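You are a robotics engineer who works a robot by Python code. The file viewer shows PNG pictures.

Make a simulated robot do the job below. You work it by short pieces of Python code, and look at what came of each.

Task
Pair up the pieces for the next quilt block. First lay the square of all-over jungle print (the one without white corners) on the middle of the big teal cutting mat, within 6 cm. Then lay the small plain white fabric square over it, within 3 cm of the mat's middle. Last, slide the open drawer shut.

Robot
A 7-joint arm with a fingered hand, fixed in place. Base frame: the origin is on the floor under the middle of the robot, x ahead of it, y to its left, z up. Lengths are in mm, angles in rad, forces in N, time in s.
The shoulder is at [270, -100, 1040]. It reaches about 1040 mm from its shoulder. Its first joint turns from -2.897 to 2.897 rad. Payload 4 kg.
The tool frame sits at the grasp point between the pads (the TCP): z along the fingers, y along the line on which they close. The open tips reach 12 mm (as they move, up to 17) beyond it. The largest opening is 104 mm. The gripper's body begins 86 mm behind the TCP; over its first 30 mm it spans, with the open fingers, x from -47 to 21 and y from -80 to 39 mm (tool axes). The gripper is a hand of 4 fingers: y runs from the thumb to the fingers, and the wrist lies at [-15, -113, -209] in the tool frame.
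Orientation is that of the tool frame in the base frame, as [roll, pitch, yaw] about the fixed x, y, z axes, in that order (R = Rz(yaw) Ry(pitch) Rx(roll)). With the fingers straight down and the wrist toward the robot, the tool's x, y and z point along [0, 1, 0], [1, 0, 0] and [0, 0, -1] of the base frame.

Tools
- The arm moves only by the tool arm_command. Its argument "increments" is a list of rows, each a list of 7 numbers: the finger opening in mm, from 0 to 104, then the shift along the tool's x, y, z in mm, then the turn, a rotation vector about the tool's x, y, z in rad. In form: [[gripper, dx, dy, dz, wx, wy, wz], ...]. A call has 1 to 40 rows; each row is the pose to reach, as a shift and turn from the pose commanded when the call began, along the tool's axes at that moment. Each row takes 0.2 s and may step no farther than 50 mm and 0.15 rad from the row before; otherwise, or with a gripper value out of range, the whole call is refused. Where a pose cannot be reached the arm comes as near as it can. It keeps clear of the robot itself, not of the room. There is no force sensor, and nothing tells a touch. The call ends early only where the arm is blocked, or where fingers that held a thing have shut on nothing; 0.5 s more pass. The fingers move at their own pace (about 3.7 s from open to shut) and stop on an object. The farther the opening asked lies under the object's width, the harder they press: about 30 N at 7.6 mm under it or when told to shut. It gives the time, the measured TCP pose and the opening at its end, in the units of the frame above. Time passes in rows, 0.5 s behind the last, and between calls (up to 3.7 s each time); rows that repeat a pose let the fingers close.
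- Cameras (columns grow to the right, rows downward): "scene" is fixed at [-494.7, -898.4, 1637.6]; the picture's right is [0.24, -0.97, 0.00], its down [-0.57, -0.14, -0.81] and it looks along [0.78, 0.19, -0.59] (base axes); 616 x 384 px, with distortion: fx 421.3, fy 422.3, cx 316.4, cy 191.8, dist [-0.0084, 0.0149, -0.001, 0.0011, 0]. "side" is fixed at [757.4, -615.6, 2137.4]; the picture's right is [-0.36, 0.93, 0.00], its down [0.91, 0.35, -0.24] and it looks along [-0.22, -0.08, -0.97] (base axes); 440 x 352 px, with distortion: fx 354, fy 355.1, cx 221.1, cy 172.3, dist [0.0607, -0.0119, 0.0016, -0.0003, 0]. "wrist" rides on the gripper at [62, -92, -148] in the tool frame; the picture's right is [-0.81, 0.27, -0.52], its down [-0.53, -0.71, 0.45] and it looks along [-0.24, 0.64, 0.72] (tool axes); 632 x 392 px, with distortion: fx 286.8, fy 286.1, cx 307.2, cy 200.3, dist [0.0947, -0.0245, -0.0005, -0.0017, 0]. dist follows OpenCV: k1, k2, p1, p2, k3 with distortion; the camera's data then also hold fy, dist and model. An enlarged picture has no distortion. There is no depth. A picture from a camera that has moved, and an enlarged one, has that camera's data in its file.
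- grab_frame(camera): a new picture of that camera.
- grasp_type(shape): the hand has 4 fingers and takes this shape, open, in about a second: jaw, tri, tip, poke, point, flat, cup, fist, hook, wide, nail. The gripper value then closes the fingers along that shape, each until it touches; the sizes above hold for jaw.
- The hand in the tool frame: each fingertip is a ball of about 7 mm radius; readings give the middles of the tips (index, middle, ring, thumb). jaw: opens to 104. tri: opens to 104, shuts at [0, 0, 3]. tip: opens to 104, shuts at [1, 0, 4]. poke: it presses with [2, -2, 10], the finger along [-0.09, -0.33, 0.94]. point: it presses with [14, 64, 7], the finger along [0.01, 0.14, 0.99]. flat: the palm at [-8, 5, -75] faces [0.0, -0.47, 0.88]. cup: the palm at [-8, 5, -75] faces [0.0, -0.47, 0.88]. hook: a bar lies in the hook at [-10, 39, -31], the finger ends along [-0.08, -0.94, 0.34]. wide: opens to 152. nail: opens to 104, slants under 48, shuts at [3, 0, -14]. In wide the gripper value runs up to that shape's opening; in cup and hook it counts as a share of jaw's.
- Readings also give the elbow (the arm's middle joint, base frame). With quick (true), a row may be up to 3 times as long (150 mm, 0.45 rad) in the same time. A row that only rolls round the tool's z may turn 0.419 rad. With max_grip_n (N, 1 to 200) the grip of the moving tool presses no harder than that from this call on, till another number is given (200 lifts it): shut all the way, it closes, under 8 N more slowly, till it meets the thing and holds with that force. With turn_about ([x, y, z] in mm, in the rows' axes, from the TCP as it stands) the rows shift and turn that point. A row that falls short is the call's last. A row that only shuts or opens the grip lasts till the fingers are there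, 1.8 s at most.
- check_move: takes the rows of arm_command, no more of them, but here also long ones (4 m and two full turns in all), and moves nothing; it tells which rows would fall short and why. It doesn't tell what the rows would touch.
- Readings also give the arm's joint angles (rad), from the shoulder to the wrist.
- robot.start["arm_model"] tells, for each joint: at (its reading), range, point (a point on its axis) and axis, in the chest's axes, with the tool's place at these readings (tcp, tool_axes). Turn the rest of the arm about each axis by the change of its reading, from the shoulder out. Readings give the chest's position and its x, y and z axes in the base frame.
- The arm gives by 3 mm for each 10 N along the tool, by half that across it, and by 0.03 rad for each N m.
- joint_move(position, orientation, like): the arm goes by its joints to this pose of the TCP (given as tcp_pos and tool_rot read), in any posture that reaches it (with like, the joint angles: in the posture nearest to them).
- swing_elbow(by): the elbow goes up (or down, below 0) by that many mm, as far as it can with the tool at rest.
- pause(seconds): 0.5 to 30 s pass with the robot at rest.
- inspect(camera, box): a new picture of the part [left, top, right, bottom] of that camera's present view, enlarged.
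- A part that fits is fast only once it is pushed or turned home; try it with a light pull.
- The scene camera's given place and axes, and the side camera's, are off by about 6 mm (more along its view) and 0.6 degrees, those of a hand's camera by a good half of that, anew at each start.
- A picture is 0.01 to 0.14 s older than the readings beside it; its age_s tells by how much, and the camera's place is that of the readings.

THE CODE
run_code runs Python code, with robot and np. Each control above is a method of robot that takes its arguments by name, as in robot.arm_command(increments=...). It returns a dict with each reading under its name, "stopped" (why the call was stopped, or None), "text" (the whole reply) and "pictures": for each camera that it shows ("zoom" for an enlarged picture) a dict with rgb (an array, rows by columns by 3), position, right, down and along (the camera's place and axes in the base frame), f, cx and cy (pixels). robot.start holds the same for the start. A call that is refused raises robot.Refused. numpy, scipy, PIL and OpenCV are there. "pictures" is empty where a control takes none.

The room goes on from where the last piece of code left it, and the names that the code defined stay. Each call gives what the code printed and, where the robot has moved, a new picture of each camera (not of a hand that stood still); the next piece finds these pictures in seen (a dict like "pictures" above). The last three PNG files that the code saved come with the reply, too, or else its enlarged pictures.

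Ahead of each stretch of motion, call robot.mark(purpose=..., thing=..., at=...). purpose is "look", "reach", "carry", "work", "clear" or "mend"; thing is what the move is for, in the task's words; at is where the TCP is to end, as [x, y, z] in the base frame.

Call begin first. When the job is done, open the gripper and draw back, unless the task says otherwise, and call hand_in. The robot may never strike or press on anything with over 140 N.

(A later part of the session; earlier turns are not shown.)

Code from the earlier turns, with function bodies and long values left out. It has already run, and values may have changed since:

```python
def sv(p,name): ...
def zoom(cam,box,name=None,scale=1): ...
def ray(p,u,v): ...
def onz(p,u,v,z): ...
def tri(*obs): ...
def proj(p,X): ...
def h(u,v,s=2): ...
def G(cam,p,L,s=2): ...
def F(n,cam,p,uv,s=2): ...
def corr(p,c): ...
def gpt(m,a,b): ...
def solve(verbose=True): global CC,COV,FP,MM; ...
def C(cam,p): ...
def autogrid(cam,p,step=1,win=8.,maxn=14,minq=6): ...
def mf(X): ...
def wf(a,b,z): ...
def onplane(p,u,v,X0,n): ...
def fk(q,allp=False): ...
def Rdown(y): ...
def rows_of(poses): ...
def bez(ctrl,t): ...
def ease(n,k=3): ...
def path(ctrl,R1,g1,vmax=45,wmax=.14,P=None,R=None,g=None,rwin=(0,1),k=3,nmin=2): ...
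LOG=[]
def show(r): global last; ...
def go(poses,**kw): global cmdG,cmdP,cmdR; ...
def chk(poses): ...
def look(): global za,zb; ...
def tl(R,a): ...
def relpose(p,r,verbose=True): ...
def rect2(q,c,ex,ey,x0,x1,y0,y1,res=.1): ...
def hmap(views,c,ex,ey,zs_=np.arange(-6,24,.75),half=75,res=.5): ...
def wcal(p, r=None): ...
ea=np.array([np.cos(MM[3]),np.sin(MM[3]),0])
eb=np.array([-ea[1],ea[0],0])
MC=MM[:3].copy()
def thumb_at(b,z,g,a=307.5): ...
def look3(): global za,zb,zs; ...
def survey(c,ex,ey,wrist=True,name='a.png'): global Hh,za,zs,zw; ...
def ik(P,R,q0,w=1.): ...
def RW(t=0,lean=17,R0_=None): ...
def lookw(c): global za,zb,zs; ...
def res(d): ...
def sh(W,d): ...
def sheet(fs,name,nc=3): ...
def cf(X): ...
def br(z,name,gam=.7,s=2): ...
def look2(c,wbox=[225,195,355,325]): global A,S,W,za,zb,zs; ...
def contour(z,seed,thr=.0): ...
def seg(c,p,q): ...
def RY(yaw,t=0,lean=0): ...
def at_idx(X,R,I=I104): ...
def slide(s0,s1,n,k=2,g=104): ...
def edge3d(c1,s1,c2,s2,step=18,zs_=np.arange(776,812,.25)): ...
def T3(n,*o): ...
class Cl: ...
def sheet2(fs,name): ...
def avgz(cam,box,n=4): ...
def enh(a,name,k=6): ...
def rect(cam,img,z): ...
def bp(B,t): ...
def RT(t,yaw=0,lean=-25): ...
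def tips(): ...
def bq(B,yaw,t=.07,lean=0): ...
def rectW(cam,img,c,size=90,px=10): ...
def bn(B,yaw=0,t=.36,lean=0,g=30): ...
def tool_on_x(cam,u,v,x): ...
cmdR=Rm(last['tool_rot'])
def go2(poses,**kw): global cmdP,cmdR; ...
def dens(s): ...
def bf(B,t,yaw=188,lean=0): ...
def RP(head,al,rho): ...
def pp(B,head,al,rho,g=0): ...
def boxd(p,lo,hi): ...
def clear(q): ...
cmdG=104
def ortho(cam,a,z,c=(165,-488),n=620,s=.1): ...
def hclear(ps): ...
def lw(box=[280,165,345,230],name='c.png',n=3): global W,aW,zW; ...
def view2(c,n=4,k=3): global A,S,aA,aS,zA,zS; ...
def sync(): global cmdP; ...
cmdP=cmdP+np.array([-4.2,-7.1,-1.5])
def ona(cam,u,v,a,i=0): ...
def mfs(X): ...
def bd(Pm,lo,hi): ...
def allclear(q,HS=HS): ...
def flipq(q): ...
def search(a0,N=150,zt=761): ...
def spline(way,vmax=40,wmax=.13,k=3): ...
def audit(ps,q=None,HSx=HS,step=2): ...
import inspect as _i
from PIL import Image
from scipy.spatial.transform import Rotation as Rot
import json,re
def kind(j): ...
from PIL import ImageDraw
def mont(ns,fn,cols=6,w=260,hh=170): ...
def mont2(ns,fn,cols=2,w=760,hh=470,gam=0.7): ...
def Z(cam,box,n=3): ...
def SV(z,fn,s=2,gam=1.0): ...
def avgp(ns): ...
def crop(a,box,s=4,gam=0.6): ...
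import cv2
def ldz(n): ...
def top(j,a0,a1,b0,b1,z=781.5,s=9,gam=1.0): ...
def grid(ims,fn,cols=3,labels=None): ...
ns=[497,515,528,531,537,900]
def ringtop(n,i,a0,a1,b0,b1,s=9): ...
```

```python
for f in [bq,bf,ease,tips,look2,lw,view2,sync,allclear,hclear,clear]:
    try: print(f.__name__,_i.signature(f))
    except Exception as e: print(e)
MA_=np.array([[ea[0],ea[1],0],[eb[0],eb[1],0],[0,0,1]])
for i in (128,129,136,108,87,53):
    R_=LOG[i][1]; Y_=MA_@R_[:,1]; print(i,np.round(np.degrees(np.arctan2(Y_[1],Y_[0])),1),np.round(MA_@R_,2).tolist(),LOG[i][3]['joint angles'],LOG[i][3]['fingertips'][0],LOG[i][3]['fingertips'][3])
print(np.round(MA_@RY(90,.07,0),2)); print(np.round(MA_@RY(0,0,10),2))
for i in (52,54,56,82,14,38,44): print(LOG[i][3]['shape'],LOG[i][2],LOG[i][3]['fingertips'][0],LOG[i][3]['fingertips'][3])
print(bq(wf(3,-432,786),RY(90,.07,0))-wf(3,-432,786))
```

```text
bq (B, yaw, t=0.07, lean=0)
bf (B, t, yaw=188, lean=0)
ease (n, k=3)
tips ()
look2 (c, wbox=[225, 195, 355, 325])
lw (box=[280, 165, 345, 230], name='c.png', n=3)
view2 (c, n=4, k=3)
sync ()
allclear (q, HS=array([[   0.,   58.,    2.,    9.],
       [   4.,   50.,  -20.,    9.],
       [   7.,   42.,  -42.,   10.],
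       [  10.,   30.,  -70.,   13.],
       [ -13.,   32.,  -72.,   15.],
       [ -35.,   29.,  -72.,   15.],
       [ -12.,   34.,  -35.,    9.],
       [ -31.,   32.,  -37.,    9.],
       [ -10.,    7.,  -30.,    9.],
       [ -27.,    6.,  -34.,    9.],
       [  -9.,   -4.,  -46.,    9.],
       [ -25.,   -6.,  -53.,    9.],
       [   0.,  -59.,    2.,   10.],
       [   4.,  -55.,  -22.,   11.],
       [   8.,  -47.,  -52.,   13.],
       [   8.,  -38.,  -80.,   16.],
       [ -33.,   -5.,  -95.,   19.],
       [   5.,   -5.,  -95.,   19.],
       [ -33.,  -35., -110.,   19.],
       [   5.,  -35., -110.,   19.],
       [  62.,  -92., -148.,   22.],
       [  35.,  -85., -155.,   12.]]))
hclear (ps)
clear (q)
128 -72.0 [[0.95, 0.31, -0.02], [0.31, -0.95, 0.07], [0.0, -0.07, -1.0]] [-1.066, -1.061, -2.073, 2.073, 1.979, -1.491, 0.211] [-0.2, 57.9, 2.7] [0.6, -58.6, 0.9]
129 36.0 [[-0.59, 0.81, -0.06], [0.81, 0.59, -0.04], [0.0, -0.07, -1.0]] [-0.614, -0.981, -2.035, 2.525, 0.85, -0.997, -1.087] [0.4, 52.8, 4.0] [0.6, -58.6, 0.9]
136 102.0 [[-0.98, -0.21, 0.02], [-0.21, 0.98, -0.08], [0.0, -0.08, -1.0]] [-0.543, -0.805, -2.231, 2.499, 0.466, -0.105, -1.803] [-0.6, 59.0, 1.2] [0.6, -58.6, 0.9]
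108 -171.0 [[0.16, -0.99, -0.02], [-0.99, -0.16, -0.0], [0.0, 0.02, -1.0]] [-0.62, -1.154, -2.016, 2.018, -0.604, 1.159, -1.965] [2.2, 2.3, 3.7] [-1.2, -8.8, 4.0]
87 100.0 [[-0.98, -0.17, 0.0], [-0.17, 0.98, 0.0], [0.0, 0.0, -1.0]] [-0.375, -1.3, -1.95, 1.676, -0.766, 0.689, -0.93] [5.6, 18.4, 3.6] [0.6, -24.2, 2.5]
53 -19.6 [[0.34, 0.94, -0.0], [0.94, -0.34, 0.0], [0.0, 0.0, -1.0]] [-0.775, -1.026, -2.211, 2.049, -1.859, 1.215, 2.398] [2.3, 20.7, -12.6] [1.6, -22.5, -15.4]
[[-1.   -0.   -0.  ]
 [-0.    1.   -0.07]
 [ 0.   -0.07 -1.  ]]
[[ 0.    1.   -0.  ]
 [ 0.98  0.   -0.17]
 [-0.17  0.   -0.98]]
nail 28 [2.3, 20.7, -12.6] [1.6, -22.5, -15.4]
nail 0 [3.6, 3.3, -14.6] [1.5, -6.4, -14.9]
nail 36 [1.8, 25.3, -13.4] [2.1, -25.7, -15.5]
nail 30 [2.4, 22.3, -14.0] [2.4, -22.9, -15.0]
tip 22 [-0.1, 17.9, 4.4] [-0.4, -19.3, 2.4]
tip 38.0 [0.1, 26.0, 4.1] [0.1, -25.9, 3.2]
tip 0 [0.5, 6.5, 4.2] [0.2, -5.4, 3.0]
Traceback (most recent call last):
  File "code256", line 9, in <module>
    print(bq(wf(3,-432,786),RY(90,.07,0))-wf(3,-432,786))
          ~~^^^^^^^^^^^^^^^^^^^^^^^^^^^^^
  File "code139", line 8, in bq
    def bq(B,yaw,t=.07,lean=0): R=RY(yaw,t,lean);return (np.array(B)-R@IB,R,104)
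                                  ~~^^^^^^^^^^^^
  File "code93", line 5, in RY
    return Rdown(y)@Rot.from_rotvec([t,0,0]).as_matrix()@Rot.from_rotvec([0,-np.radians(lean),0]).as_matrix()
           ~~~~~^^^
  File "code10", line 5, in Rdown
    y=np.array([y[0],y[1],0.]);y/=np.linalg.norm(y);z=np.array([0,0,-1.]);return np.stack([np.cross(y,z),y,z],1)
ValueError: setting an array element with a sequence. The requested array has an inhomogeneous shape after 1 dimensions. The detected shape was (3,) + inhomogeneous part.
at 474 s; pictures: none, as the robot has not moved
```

```python
way=[(cmdP,cmdR,cmdG),(wf(-138,-485,790),RY(25,.3,32),20),(wf(-112,-432,895),RY(28,.2,22),50),(wf(-20,-424,906),RY(48,.1,6),104),bq(wf(24,-418,858),78,.07,-4),bq(wf(6,-435,806),90,.07,-6),bq(wf(5,-436,795),90,.07,-6)]
ps=spline(way,vmax=32)
print(len(ps)); audit(ps); r=chk(ps)
```

```text
21
0 [-140.1 -515.6  701.2] [-1.59 -1.17 -2.33  2.46  1.57 -1.33 -0.81] 0.0 {}
2 [-141.  -503.2  740.5] [-1.56 -1.07 -2.24  2.48  1.65 -1.34 -0.84] 0.0 {}
4 [-137.6 -483.6  793.5] [-1.49 -0.93 -2.12  2.49  1.76 -1.34 -0.93] 0.0 {'plate': 42}
6 [-129.4 -458.8  854.1] [-1.37 -0.77 -1.96  2.47  1.84 -1.33 -1.03] 0.0 {'lwall': 40}
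8 [-113.  -433.   894.5] [-1.25 -0.68 -1.85  2.44  1.86 -1.3  -1.12] 0.0 {'lwall': 31}
10 [ -62.8 -418.1  903.2] [-0.96 -0.66 -1.75  2.5   1.63 -1.12 -1.26] 0.0 {'lwall': 25}
12 [ -17.4 -426.6  905.8] [-0.63 -0.72 -1.64  2.56  1.38 -0.92 -1.4 ] 0.0 {}
14 [   1.  -449.8  894.2] [-0.43 -0.8  -1.64  2.57  1.31 -0.71 -1.72] 7.2 {'lwall': 32}
16 [  11.9 -470.9  869.9] [-0.32 -0.83 -1.78  2.57  1.25 -0.43 -2.  ] 4.3 {'panel': 40, 'lwall': 14, 'fwall': 29}
18 [   8.4 -489.3  826.3] [-0.34 -0.9  -1.95  2.56  1.17 -0.3  -2.22] 0.0 {'panel': 18, 'lwall': 11, 'floor': 30, 'fwall': 4}
20 [   5.6 -493.2  801.5] [-0.37 -0.98 -2.01  2.55  1.1  -0.32 -2.25] 0.0 {'panel': 14, 'lwall': 9, 'floor': 5, 'fwall': 0}
21 would fall short: row 14, 15, 16, 17, 18, 19, 20, 21 (row 14: joint 4 at its end (1 is at the shoulder); short by 16.0 mm and 0.122 rad; another posture of the arm reaches the last pose)
fingertips at the last pose, as now bent (base frame): [[303.0, -458.0, 796.0], [280.0, -456.0, 847.0], [266.0, -466.0, 855.0], [278.0, -434.0, 799.0]]
at 474 s; pictures: scene, wrist, side
```

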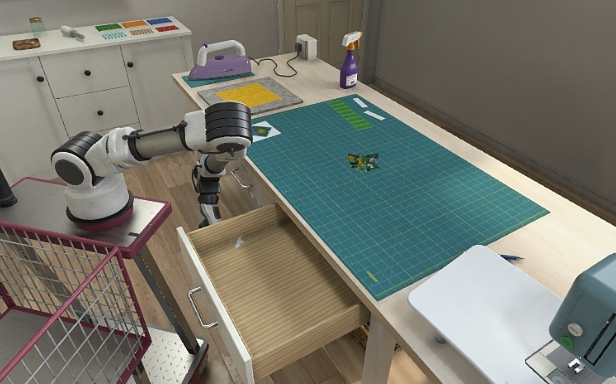

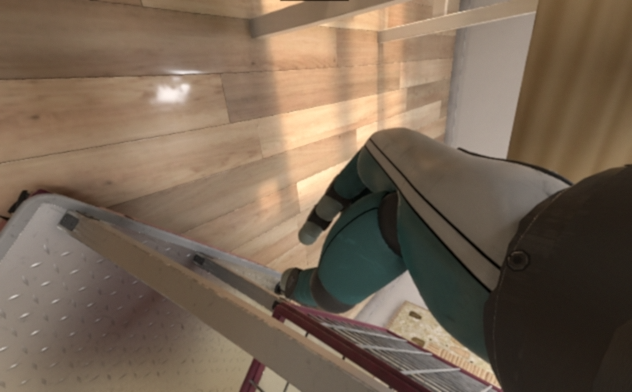

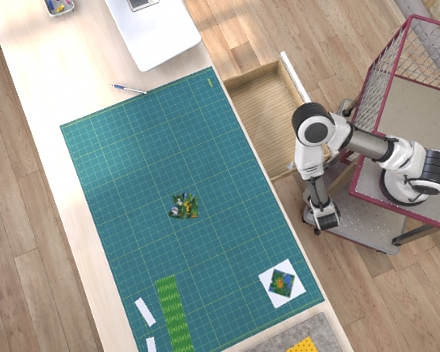

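```python
way=[(cmdP,cmdR,cmdG),(wf(-138,-485,790),RY(25,.3,32),20),(wf(-112,-432,895),RY(28,.2,22),50),(wf(-20,-420,906),RY(45,.1,6),104),(wf(55,-445,885),RY(80,.07,-2),104),bq(wf(24,-432,832),108,.07,-4),bq(wf(8,-438,795),114,.07,-3)]
ps=spline(way,vmax=32)
print(len(ps)); audit(ps); r=chk(ps)
```

```text
24
0 [-140.2 -515.6  701.4] [-1.59 -1.17 -2.33  2.46  1.57 -1.33 -0.81] 0.0 {}
2 [-141.  -502.8  741.7] [-1.56 -1.06 -2.24  2.48  1.65 -1.34 -0.85] 0.0 {}
4 [-137.4 -482.6  796.3] [-1.49 -0.92 -2.11  2.49  1.77 -1.34 -0.93] 0.0 {'plate': 41}
6 [-128.8 -457.1  858.4] [-1.36 -0.76 -1.95  2.47  1.85 -1.33 -1.04] 0.0 {'lwall': 40}
8 [-110.4 -430.6  895.7] [-1.23 -0.67 -1.84  2.44  1.84 -1.29 -1.13] 0.0 {'lwall': 30}
10 [ -51.7 -418.7  904.4] [-0.89 -0.66 -1.73  2.51  1.58 -1.09 -1.26] 0.0 {'lwall': 29}
12 [  -3.9 -423.2  905.2] [-0.6  -0.73 -1.66  2.54  1.36 -0.88 -1.46] 0.0 {'lwall': 42}
14 [  30.6 -432.8  898.1] [-0.43 -0.81 -1.68  2.5   1.32 -0.67 -1.82] 0.0 {'lwall': 40}
16 [  53.2 -443.5  886.9] [-0.34 -0.88 -1.74  2.44  1.48 -0.48 -2.3 ] 0.0 {}
18 [  55.5 -460.9  871.3] [-0.28 -1.04 -1.72  2.4   1.73 -0.52 -2.85] 0.0 {'fwall': 35}
20 [  44.5 -483.4  845.1] [-0.25 -1.47 -1.56  2.44  1.62 -0.94 -3.  ] 21.3 {'panel': 30, 'lwall': 29, 'fwall': 16}
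22 [  34.2 -489.7  810.7] [-0.77 -0.63 -2.53  2.39  0.89  0.31 -2.31] 0.0 {'panel': 22, 'lwall': 21, 'floor': 14, 'fwall': 8}
23 [  31.7 -490.1  801.5] [-0.77 -0.66 -2.53  2.4   0.88  0.28 -2.33] 0.0 {'panel': 22, 'lwall': 18, 'floor': 5, 'fwall': 8}
24 every row is in reach
fingertips at the last pose, as now bent (base frame): [[290.0, -473.0, 796.0], [269.0, -477.0, 848.0], [261.0, -492.0, 856.0], [257.0, -461.0, 799.0]]
at 474 s; pictures: scene, wrist, side
```

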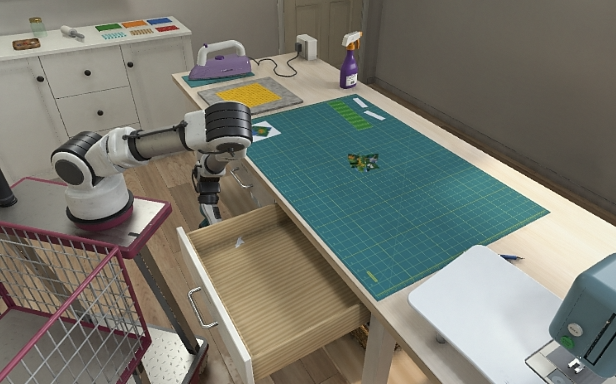

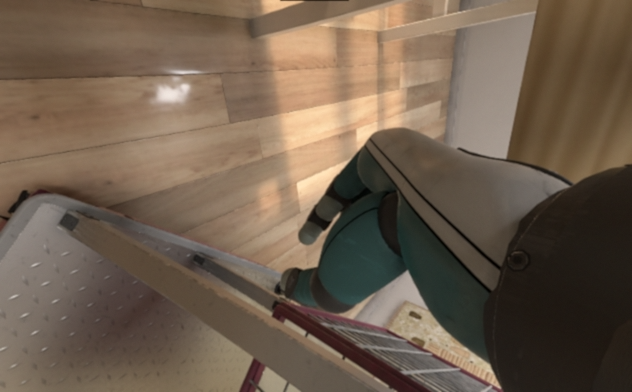

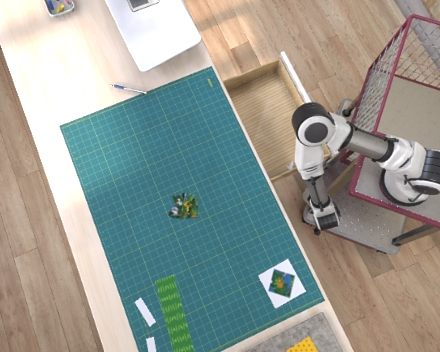

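```python
way=[(cmdP,cmdR,cmdG),(wf(-138,-485,790),RY(25,.3,32),20),(wf(-112,-432,895),RY(28,.2,22),70),(wf(-20,-420,906),RY(45,.1,6),104),(wf(45,-445,880),RY(74,.07,0),104),bq(wf(24,-428,830),94,.07,0),bq(wf(9,-437,795),100,.07,0)]
ps=spline(way,vmax=32)
audit(ps,step=3); r=chk(ps)
if 'every row' in r['text']:
    robot.mark(purpose='mend',thing='small plain white fabric square',at=[float(x) for x in ps[-1][0]])
    go(ps,max_grip_n=1)
    zw=Z('wrist',[225,130,385,260],2);SV(zw,'a.png',2,1.0)
```

```text
0 [-140.2 -515.6  701.4] [-1.59 -1.17 -2.33  2.46  1.57 -1.33 -0.81] 0.0 {}
3 [-139.8 -493.   768.8] [-1.53 -0.99 -2.18  2.49  1.71 -1.34 -0.89] 0.0 {}
6 [-129.  -457.5  857.4] [-1.36 -0.76 -1.95  2.47  1.85 -1.33 -1.04] 0.0 {'lwall': 40}
9 [ -87.4 -422.2  900.6] [-1.09 -0.65 -1.79  2.48  1.73 -1.2  -1.18] 0.0 {'lwall': 23}
12 [  -4.8 -423.7  904.7] [-0.61 -0.73 -1.66  2.54  1.36 -0.89 -1.44] 0.0 {'lwall': 42}
15 [  41.4 -442.1  884.4] [-0.39 -0.84 -1.74  2.5   1.27 -0.56 -1.95] 0.0 {'lwall': 40}
18 [  32.1 -480.4  845.1] [-0.34 -0.84 -1.91  2.52  1.32 -0.28 -2.44] 0.0 {'panel': 27, 'lwall': 37, 'fwall': 13}
21 [  19.2 -493.3  801.5] [-0.38 -0.95 -2.03  2.53  1.21 -0.28 -2.56] 0.0 {'panel': 15, 'lwall': 12, 'floor': 5, 'fwall': 1}
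22 every row is in reach
fingertips at the last pose, as now bent (base frame): [[295.0, -466.0, 796.0], [275.0, -463.0, 848.0], [264.0, -475.0, 858.0], [266.0, -446.0, 799.0]]
Traceback (most recent call last):
  File "code259", line 6, in <module>
    go(ps,max_grip_n=1)
    ~~^^^^^^^^^^^^^^^^^
  File "code10", line 33, in go
    show(r);return r
    ~~~~^^^
  File "code10", line 26, in show
    P=np.array(r['tcp_pos']);R=Rm(r['tool_rot'])
                               ~~^^^^^^^^^^^^^^^
TypeError: 'numpy.ndarray' object is not callable
at 479 s; pictures: scene, wrist, side
```

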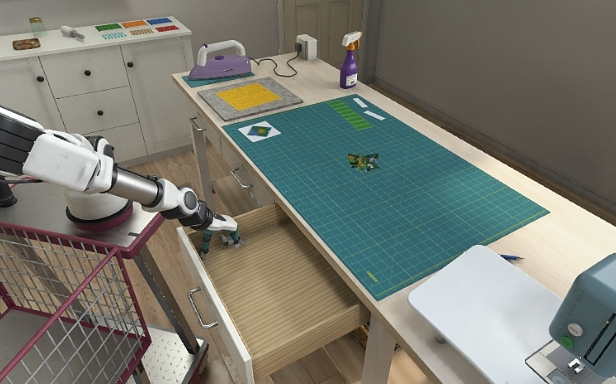

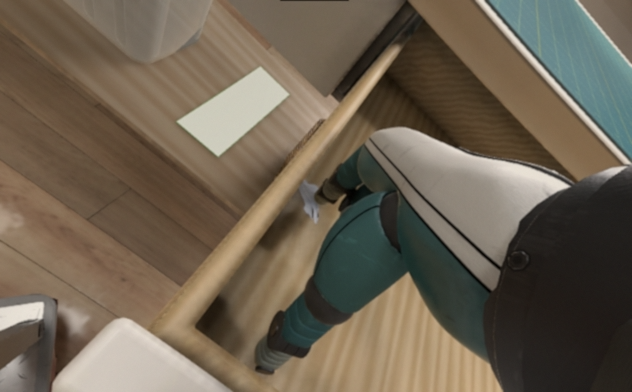

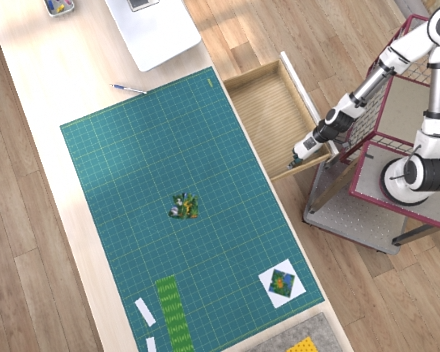

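```python
def Rm(e): return Rot.from_euler('xyz',e).as_matrix()
show(last); print(mf(cmdP),cmdG,len(LOG))
def tw():
    R=Rm(last['tool_rot']); return np.array([mf(x) for x in np.array(last['fingertips'])@R.T+np.array(last['tcp_pos'])])
print(np.round(tw(),1))
zw=Z('wrist',[250,150,370,240],2);SV(zw,'a.png',2,1.0)
```

```text
time_s: 478.5
tcp_pos: [281.7, -455.8, 801.5]
tool_rot: [-3.075, 0.012, 0.952]
finger_gap: 95.8
shape: tip
fingertips: [[0.4, 56.4, 3.4], [-9.2, -4.3, -46.4], [-24.7, -6.5, -55.6], [0.8, -59.3, 2.2]]
joint angles: [-0.396, -0.906, -2.059, 2.539, 1.072, -0.237, -2.416]
elbow: [-34.7, -265.8, 1288.9]
joints allow a turn about the tool's z of: [0.0, -0.175]
chest position: [270.5, -1.5, 1039.6]
chest axes: [[1.0, 0.0, -0.0009], [0.0, 1.0, 0.0017], [0.0009, -0.0017, 1.0]]
stopped None cmd [ 280.4 -456.2  801.5] err [ 1.3  0.4 -0. ] rot err [-0.003 -0.012  0.006]
tips world [[327.5, -488.1, 794.4], [275.7, -462.1, 848.2], [265.5, -473.8, 857.7], [233.9, -420.7, 803.2]]
[  19.2 -493.3  801.5] 104.0 142
[[   8.3 -437.4  794.4]
 [  26.8 -492.3  848.2]
 [  42.2 -491.3  857.7]
 [  27.3 -551.2  803.2]]
at 481 s; pictures: a.png
```

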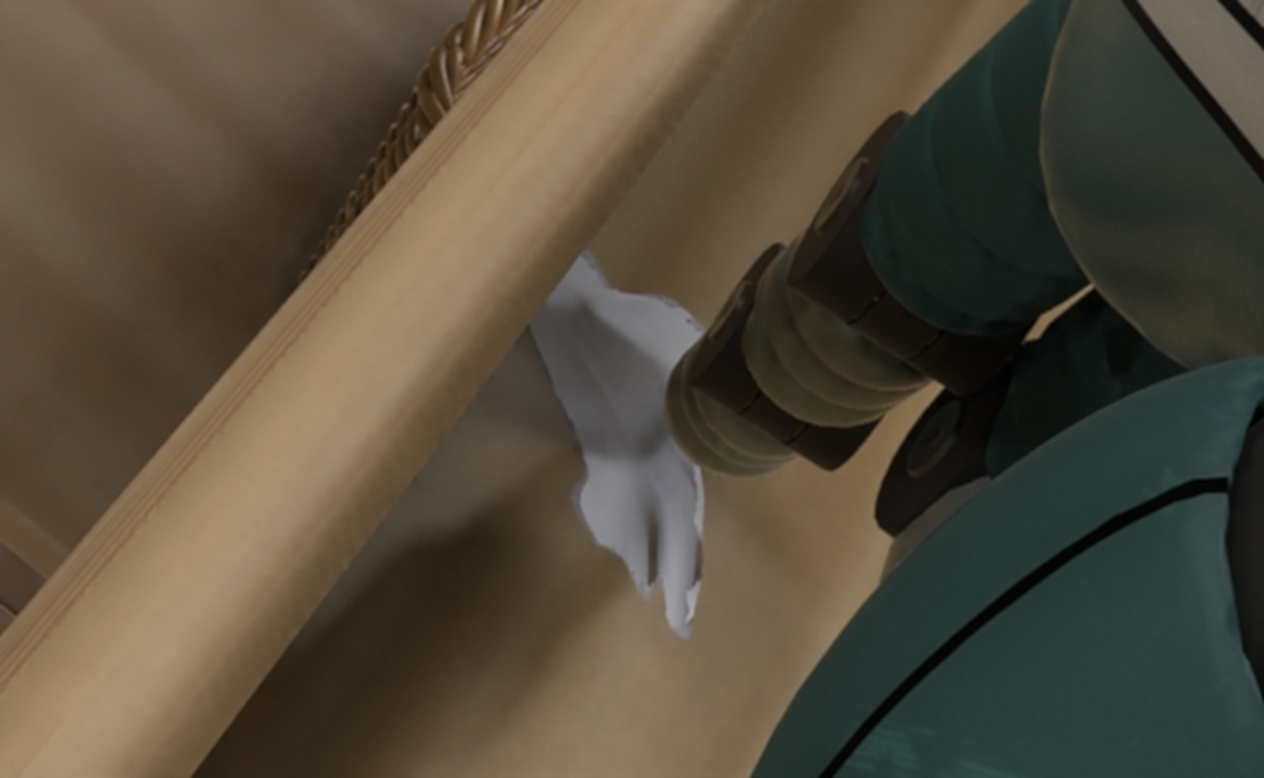

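```python
def ray(j,u,v):
    d=np.array(j['along'])+(u-j['cx'])/j['f']*np.array(j['right'])+(v-j['cy'])/j['f']*np.array(j['down']); return np.array(j['position']),d/np.linalg.norm(d)
def hit(j,u,v,z=781.5):
    o,d=ray(j,u,v); return mf(o+d*(z-o[2])/d[2])
print('ball',hit(zw,737/2,403/2,794.4))
for n,(u,v) in dict(heel=(574,492),tip=(685,636),edge=(702,480),mid=(635,440),sh=(690,310),tip2=(645,598)).items(): print(n,np.round(hit(zw,u/2,v/2,782),1))
```

```text
ball [   9.7 -439.7  794.4]
heel [   4.5 -449.6  782. ]
tip [  20.3 -453.7  782. ]
edge [  13.9 -438.7  782. ]
mid [   6.5 -440.4  782. ]
sh [   3.9 -423.6  782. ]
tip2 [  15.2 -453.4  782. ]
at 481 s; pictures: none, as the robot has not moved
```

```python
from scipy.interpolate import PchipInterpolator as PC_
def dragposes(keys,n):
    K=np.array(keys,float); s=np.linspace(0,1,len(K)); f=PC_(s,K)
    u=np.linspace(0,1,n+1)[1:]; u=0.35*u+0.65*(u*u*(3-2*u))
    return [bq(wf(*k[:3]),k[3],.07,0) for k in f(u)]
ps=[bq(wf(7.5,-436,790),100,.07,0),bq(wf(6.5,-435.5,786),100,.07,0),bq(wf(6.5,-435.5,785.3),100,.07,0)]
ps+=dragposes([(6.5,-435.5,785.3,100),(80,-438,785.3,68),(155,-460,785.3,15),(215,-495,785.3,-43)],28)
audit(ps,step=4); r=chk(ps)
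if 'every row' in r['text']:
    robot.mark(purpose='mend',thing='small plain white fabric square',at=[float(x) for x in ps[-1][0]])
    go(ps,max_grip_n=1); print(np.round(tw(),1))
    zw=Z('wrist',[260,150,380,240],2);SV(zw,'a.png',2,1.0)
```

```text
0 [  17.7 -492.3  796.5] [-0.42 -0.92 -2.08  2.53  1.08 -0.24 -2.42] 0.0 {'panel': 16, 'lwall': 8, 'floor': 0, 'fwall': 2}
4 [  21.9 -492.2  791.8] [-0.4  -0.96 -2.06  2.53  1.05 -0.3  -2.38] 0.0 {'panel': 15, 'lwall': 13, 'floor': -5, 'fwall': 1}
8 [  37.8 -493.2  791.8] [-0.34 -1.05 -1.99  2.54  0.99 -0.45 -2.23] 0.0 {'panel': 14, 'lwall': 34, 'floor': -5, 'fwall': 0}
12 [  56.8 -491.7  791.8] [-0.31 -1.16 -1.91  2.56  0.9  -0.72 -1.93] 0.0 {'panel': 19, 'lwall': 40, 'floor': -5, 'fwall': 5}
16 [  77.1 -485.7  791.8] [-0.39 -1.22 -1.87  2.57  0.88 -1.09 -1.47] 0.7 {'panel': 36, 'lwall': 43, 'floor': -5, 'fwall': 26}
20 [ 102.8 -473.6  791.8] [-0.55 -1.26 -1.85  2.48  1.03 -1.44 -1.  ] 0.0 {'floor': -5, 'fwall': 44}
24 [ 134.4 -461.8  791.8] [-0.66 -1.29 -1.84  2.3   1.24 -1.64 -0.67] 0.0 {'floor': -5, 'fwall': 42}
28 [ 163.5 -456.8  791.8] [-0.71 -1.32 -1.83  2.14  1.39 -1.74 -0.46] 0.0 {'table': 32, 'floor': -5, 'fwall': 42}
30 [ 173.  -456.2  791.8] [-0.71 -1.33 -1.83  2.09  1.43 -1.76 -0.4 ] 0.0 {'table': 30, 'floor': -5, 'fwall': 42}
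31 would fall short: row 14, 15, 16, 17 (row 14: joint 4 at its end (1 is at the shoulder); short by 1.0 mm and 0.052 rad; another posture of the arm reaches the last pose)
fingertips at the last pose, as now bent (base frame): [[141.0, -592.0, 787.0], [197.0, -581.0, 840.0], [199.0, -565.0, 849.0], [255.0, -589.0, 795.0]]
at 484 s; pictures: scene, wrist, side
```

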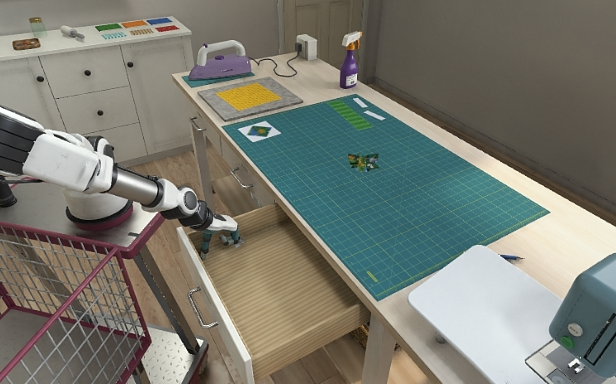

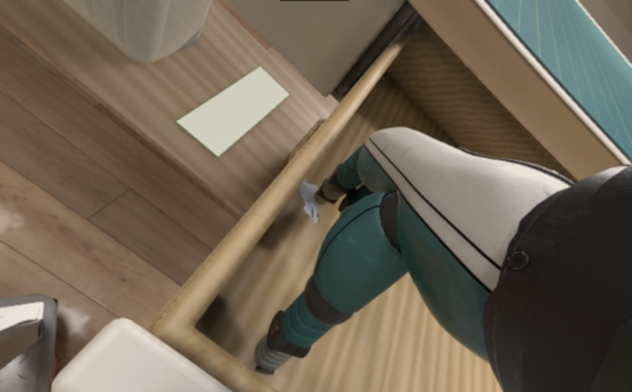

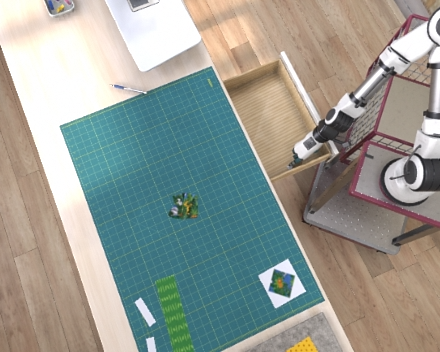

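```python
ps=[bq(wf(7.5,-436,790),100,.07,0),bq(wf(6.5,-435.5,786),100,.07,0),bq(wf(6.5,-435.5,785.3),100,.07,0)]
ps+=dragposes([(6.5,-435.5,785.3,100),(105,-424,785.3,72),(185,-448,785.3,18),(225,-492,785.3,-43)],28)
audit(ps,step=4); r=chk(ps)
if 'every row' in r['text']:
    robot.mark(purpose='mend',thing='small plain white fabric square',at=[float(x) for x in ps[-1][0]])
    go(ps,max_grip_n=1); print(np.round(tw(),1))
    zw=Z('wrist',[260,150,380,240],2);SV(zw,'a.png',2,1.0)
```

```text
0 [  17.7 -492.3  796.5] [-0.42 -0.92 -2.08  2.53  1.08 -0.24 -2.42] 0.0 {'panel': 16, 'lwall': 8, 'floor': 0, 'fwall': 2}
4 [  26.1 -489.3  791.8] [-0.42 -0.95 -2.08  2.51  1.07 -0.26 -2.4 ] 0.0 {'panel': 18, 'lwall': 17, 'floor': -5, 'fwall': 4}
8 [  54.1 -483.8  791.8] [-0.38 -1.   -2.04  2.48  1.06 -0.35 -2.31] 0.0 {'panel': 23, 'floor': -5, 'fwall': 9}
12 [  84.6 -479.1  791.8] [-0.34 -1.1  -1.96  2.46  0.98 -0.58 -2.06] 0.0 {'panel': 30, 'floor': -5, 'fwall': 16}
16 [ 111.  -474.5  791.8] [-0.38 -1.19 -1.89  2.47  0.91 -0.95 -1.61] 0.0 {'floor': -5, 'fwall': 34}
20 [ 132.8 -464.7  791.8] [-0.53 -1.23 -1.87  2.41  1.02 -1.34 -1.11] 0.0 {'floor': -5}
24 [ 155.5 -455.3  791.8] [-0.65 -1.26 -1.86  2.26  1.23 -1.57 -0.74] 0.0 {'floor': -5}
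28 [ 176.4 -452.8  791.8] [-0.71 -1.29 -1.86  2.11  1.39 -1.69 -0.49] 0.0 {'table': 29, 'floor': -5}
30 [ 183.  -453.2  791.8] [-0.72 -1.3  -1.86  2.06  1.44 -1.72 -0.42] 0.0 {'table': 27, 'floor': -5}
31 every row is in reach
fingertips at the last pose, as now bent (base frame): [[136.0, -601.0, 787.0], [192.0, -590.0, 841.0], [194.0, -574.0, 850.0], [250.0, -598.0, 795.0]]
time_s: 492.4
tcp_pos: [191.2, -601.5, 794.9]
tool_rot: [-3.085, -0.012, -1.547]
finger_gap: 103.9
shape: tip
fingertips: [[-0.4, 59.7, 1.9], [-9.2, -4.3, -46.4], [-24.7, -6.5, -55.6], [0.8, -59.3, 2.2]]
joint angles: [-0.759, -1.178, -1.957, 2.07, 1.503, -1.592, -0.394]
elbow: [9.2, -401.9, 1186.6]
joints allow a turn about the tool's z of: [4.363, -5.411]
chest position: [271.1, -2.0, 1038.5]
chest axes: [[1.0, 0.0, -0.001], [0.0, 1.0, 0.0021], [0.001, -0.0021, 1.0]]
stopped None cmd [ 192.5 -600.   791.8] err [-1.3 -1.5  3.1] rot err [-0.013  0.012  0.007]
tips world [[131.7, -602.6, 789.6], [192.6, -591.7, 841.4], [193.9, -576.1, 850.5], [250.5, -600.9, 796.1]]
[[ 227.9 -494.2  789.6]
 [ 177.  -459.   841.4]
 [ 165.1 -469.2  850.5]
 [ 142.4 -411.7  796.1]]
at 492 s; pictures: scene, wrist, side, a.png
```

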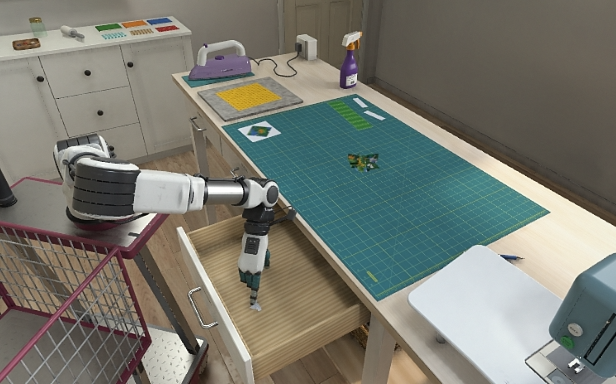

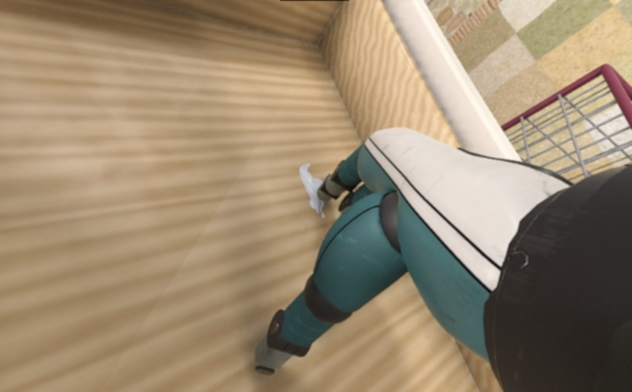

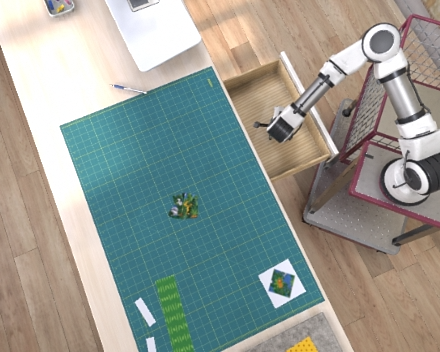

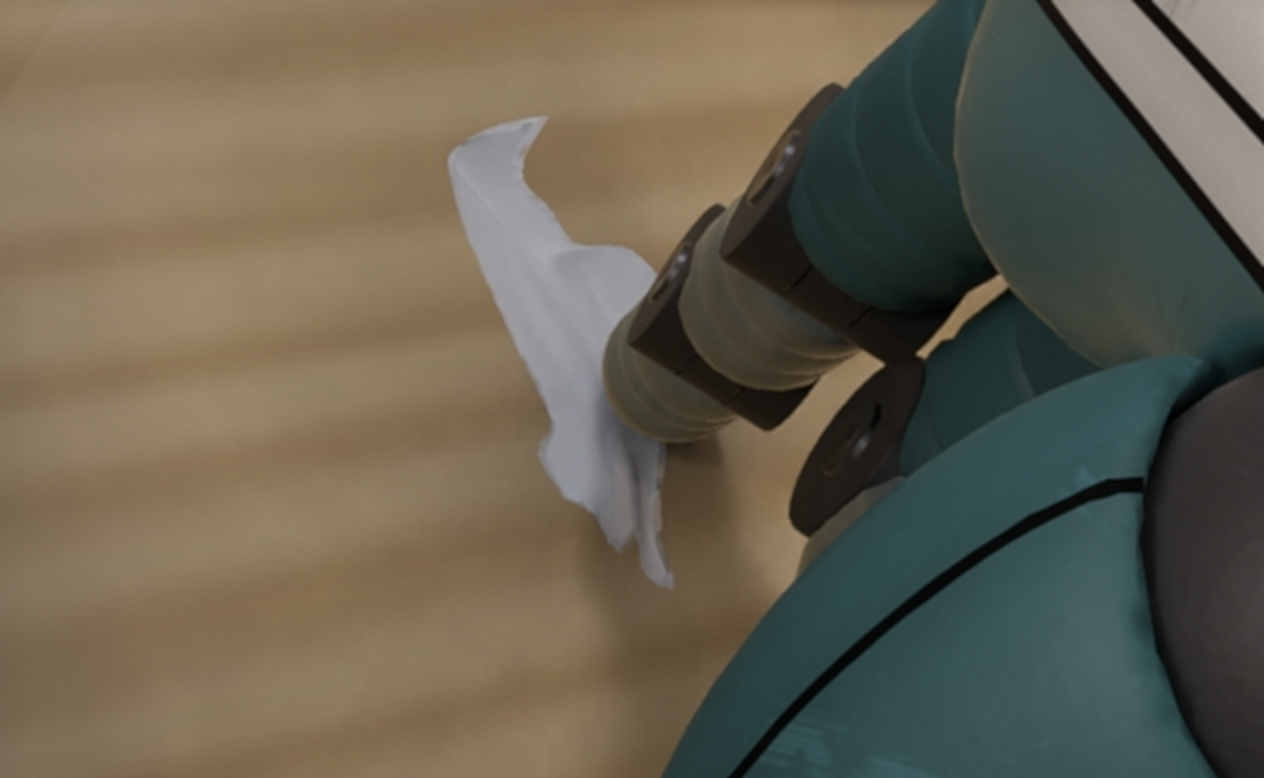

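```python
def pj(j,X):
    D=np.array(X)-np.array(j['position']); zc=D@np.array(j['along']); return j['f']*(D@np.array(j['right']))/zc+j['cx'], j['f']*(D@np.array(j['down']))/zc+j['cy']
SC0=robot.start['pictures']['scene']; SD0=robot.start['pictures']['side']
def zs_(X,w=24,n=3):
    u,v=pj(SC0,X); return Z('scene',[int(u-w),int(v-w*.62),int(u+w),int(v+w*.62)],n)
def zd_(X,w=16,n=3):
    u,v=pj(SD0,X); return Z('side',[int(u-w),int(v-w*.8),int(u+w),int(v+w*.8)],n)
zc=zs_(wf(235,-494,785));SV(zc,'b.png',2)
zd=zd_(wf(235,-494,785));
grid([top(zw,195,285,-530,-455,s=6),top(zc,195,285,-530,-455,s=6),top(zd,195,285,-530,-455,s=6)],'a.png')
print(hit(zw,672/2,372/2,788.5))
```

```text
[ 226.2 -493.2  788.5]
at 492 s; pictures: b.png, a.png
```

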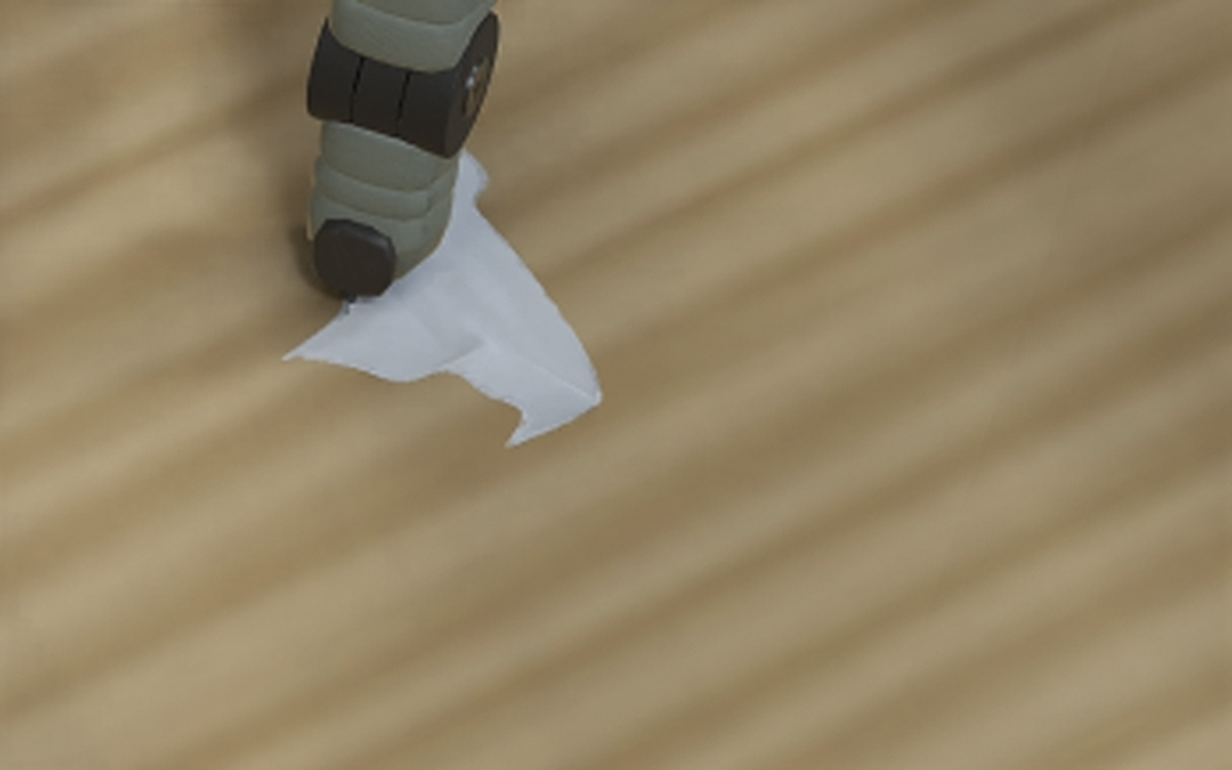

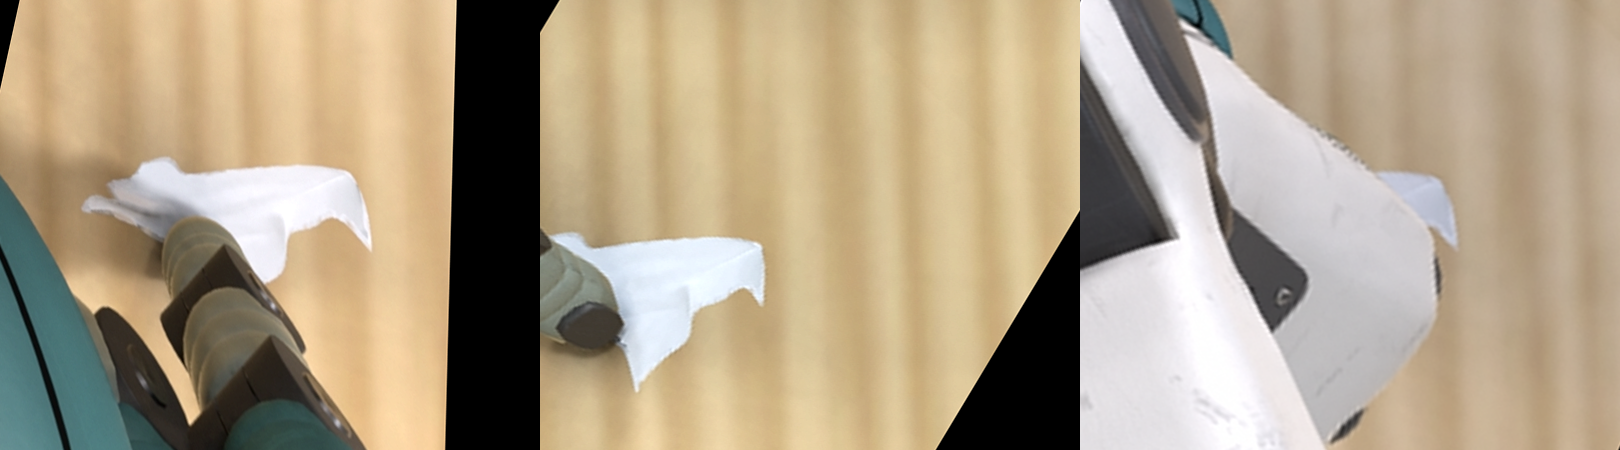

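```python
from scipy.ndimage import gaussian_filter1d as gf
def prof(j,a0,a1,b0,b1,s=8):
    a=np.array(top(j,a0,a1,b0,b1,s=s)).astype(float)
    p=np.log(a[...,2].mean(0)+1)-np.log(a[...,0].mean(0)+1)*0.0
    return gf(p,3)-gf(p,50)
pw=prof(zw,200,268,-476,-462); 
best=[]
for da in np.arange(-30,-10,.125):
    pc=prof(zc,200+da,268+da,-487,-475); best.append((np.corrcoef(pw[30:-30],pc[30:-30])[0,1],da))
best.sort(reverse=True); print(best[:3])
da=best[0][1]
grid([top(zw,200,270,-520,-470,s=11),top(zc,200+da,270+da,-531,-481,s=11)],'a.png',cols=1)
```

```text
[(np.float64(0.7088464371290596), np.float64(-20.625)), (np.float64(0.7086945202139837), np.float64(-20.5)), (np.float64(0.7051562544525761), np.float64(-20.75))]
at 492 s; pictures: a.png
```

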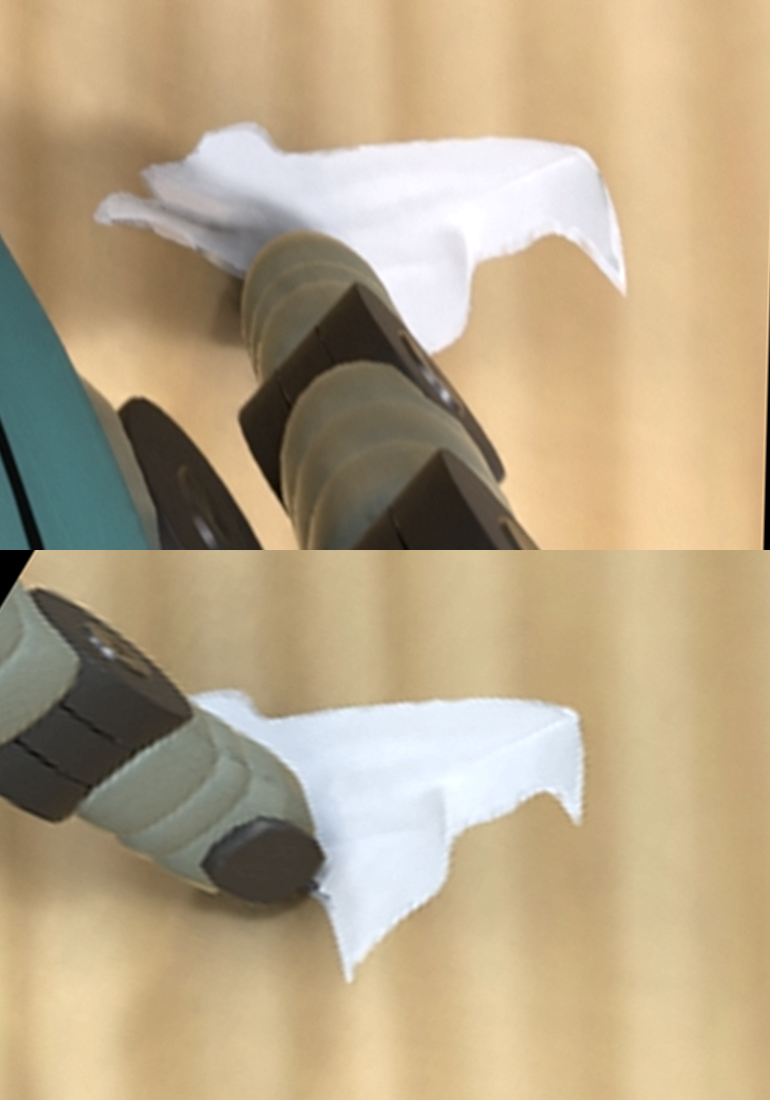

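```python
way=[(cmdP,cmdR,cmdG),(cmdP+[0,0,9],cmdR,104),(wf(200,-470,812),RY(-60,.04,0),60),(wf(222,-490,815),RY(-82,0,0),24)]
ps=spline(way,vmax=9)
ps=[(p,R,(104 if k<2 else 24)) for k,(p,R,g) in enumerate(ps)]
audit(ps,step=4); r=chk(ps)
if 'every row' in r['text']:
    robot.mark(purpose='reach',thing='small plain white fabric square',at=[float(x) for x in ps[-1][0]])
    go(ps,max_grip_n=20); print(np.round(tw(),1))
```

```text
0 [ 183.  -453.2  794.4] [-0.76 -1.19 -1.95  2.06  1.51 -1.59 -0.41] 0.0 {'table': 29, 'floor': -2}
4 [ 194.8 -464.9  810.4] [-0.76 -1.17 -1.95  1.99  1.63 -1.65 -0.3 ] 0.0 {'table': 44, 'floor': 15, 'fwall': 40}
8 [ 216.9 -485.5  814.8] [-0.77 -1.19 -1.97  1.85  1.8  -1.73 -0.11] 0.0 {'panel': 25, 'floor': 22, 'fwall': 11}
10 [ 222. -490.  815.] [-0.77 -1.19 -1.98  1.81  1.84 -1.75 -0.06] 0.0 {'panel': 20, 'floor': 22, 'fwall': 6}
11 every row is in reach
fingertips at the last pose, as now bent (base frame): [[90.0, -564.0, 815.0], [147.0, -595.0, 864.0], [159.0, -584.0, 873.0], [185.0, -637.0, 815.0]]
time_s: 495.0
tcp_pos: [138.1, -601.3, 815.7]
tool_rot: [-3.137, -0.014, -2.229]
finger_gap: 20.2
shape: tip
fingertips: [[-0.4, 18.1, 3.9], [-9.2, -4.3, -46.4], [-24.7, -6.5, -55.6], [-1.0, -19.8, 3.8]]
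joint angles: [-0.777, -1.138, -2.03, 1.824, 1.869, -1.691, -0.063]
elbow: [14.5, -401.5, 1203.3]
joints allow a turn about the tool's z of: [3.84, -6.109]
chest position: [271.1, -2.2, 1038.5]
chest axes: [[1.0, 0.0, -0.001], [0.0, 1.0, 0.0023], [0.001, -0.0023, 1.0]]
stopped None cmd [ 138.9 -601.4  815. ] err [-0.8  0.1  0.7] rot err [0.005 0.014 0.009]
tips world [[124.0, -590.0, 811.7], [147.4, -596.0, 862.0], [158.6, -585.0, 871.0], [154.4, -612.7, 812.0]]
[[ 224.5 -508.6  811.7]
 [ 212.2 -487.9  862. ]
 [ 196.4 -487.7  871. ]
 [ 219.  -471.1  812. ]]
at 495 s; pictures: scene, wrist, side
```

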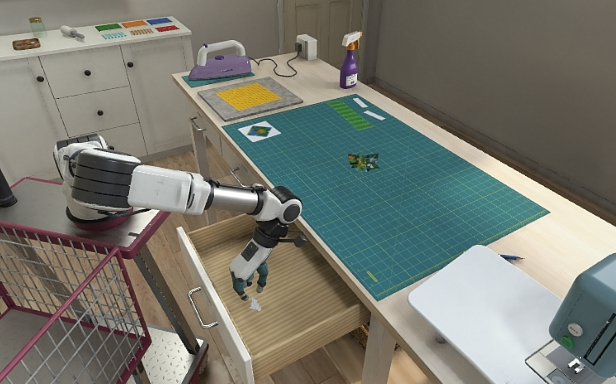

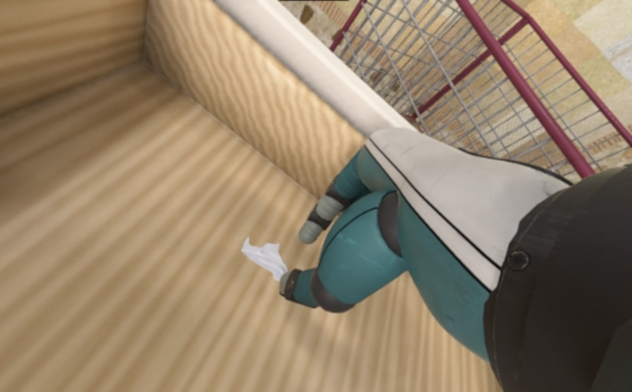

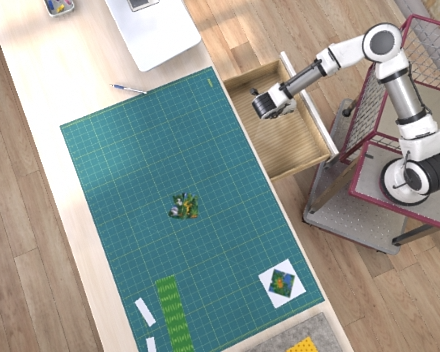

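```python
zw=Z('wrist',[205,205,365,305],3);SV(zw,'b.png',2,1.0)
zc=zs_(wf(200,-500,795),26,4);SV(zc,'c.png',2,0.8)
def align(zw,zc,a0,a1,b0,b1,db=-11,rng=(-27,-14)):
    pw=prof(zw,a0,a1,b0,b1); best=[]
    for da in np.arange(rng[0],rng[1],.125):
        pc=prof(zc,a0+da,a1+da,b0+db,b1+db); best.append((round(np.corrcoef(pw[30:-30],pc[30:-30])[0,1],2),da))
    best.sort(reverse=True); return best[0]
c_,da=align(zw,zc,222,272,-522,-510); print(c_,da)
grid([top(zw,200,275,-522,-470,s=11),top(zc,200+da,275+da,-533,-481,s=11)],'a.png',cols=1)
```

```text
0.34 -19.5
at 495 s; pictures: b.png, c.png, a.png
```

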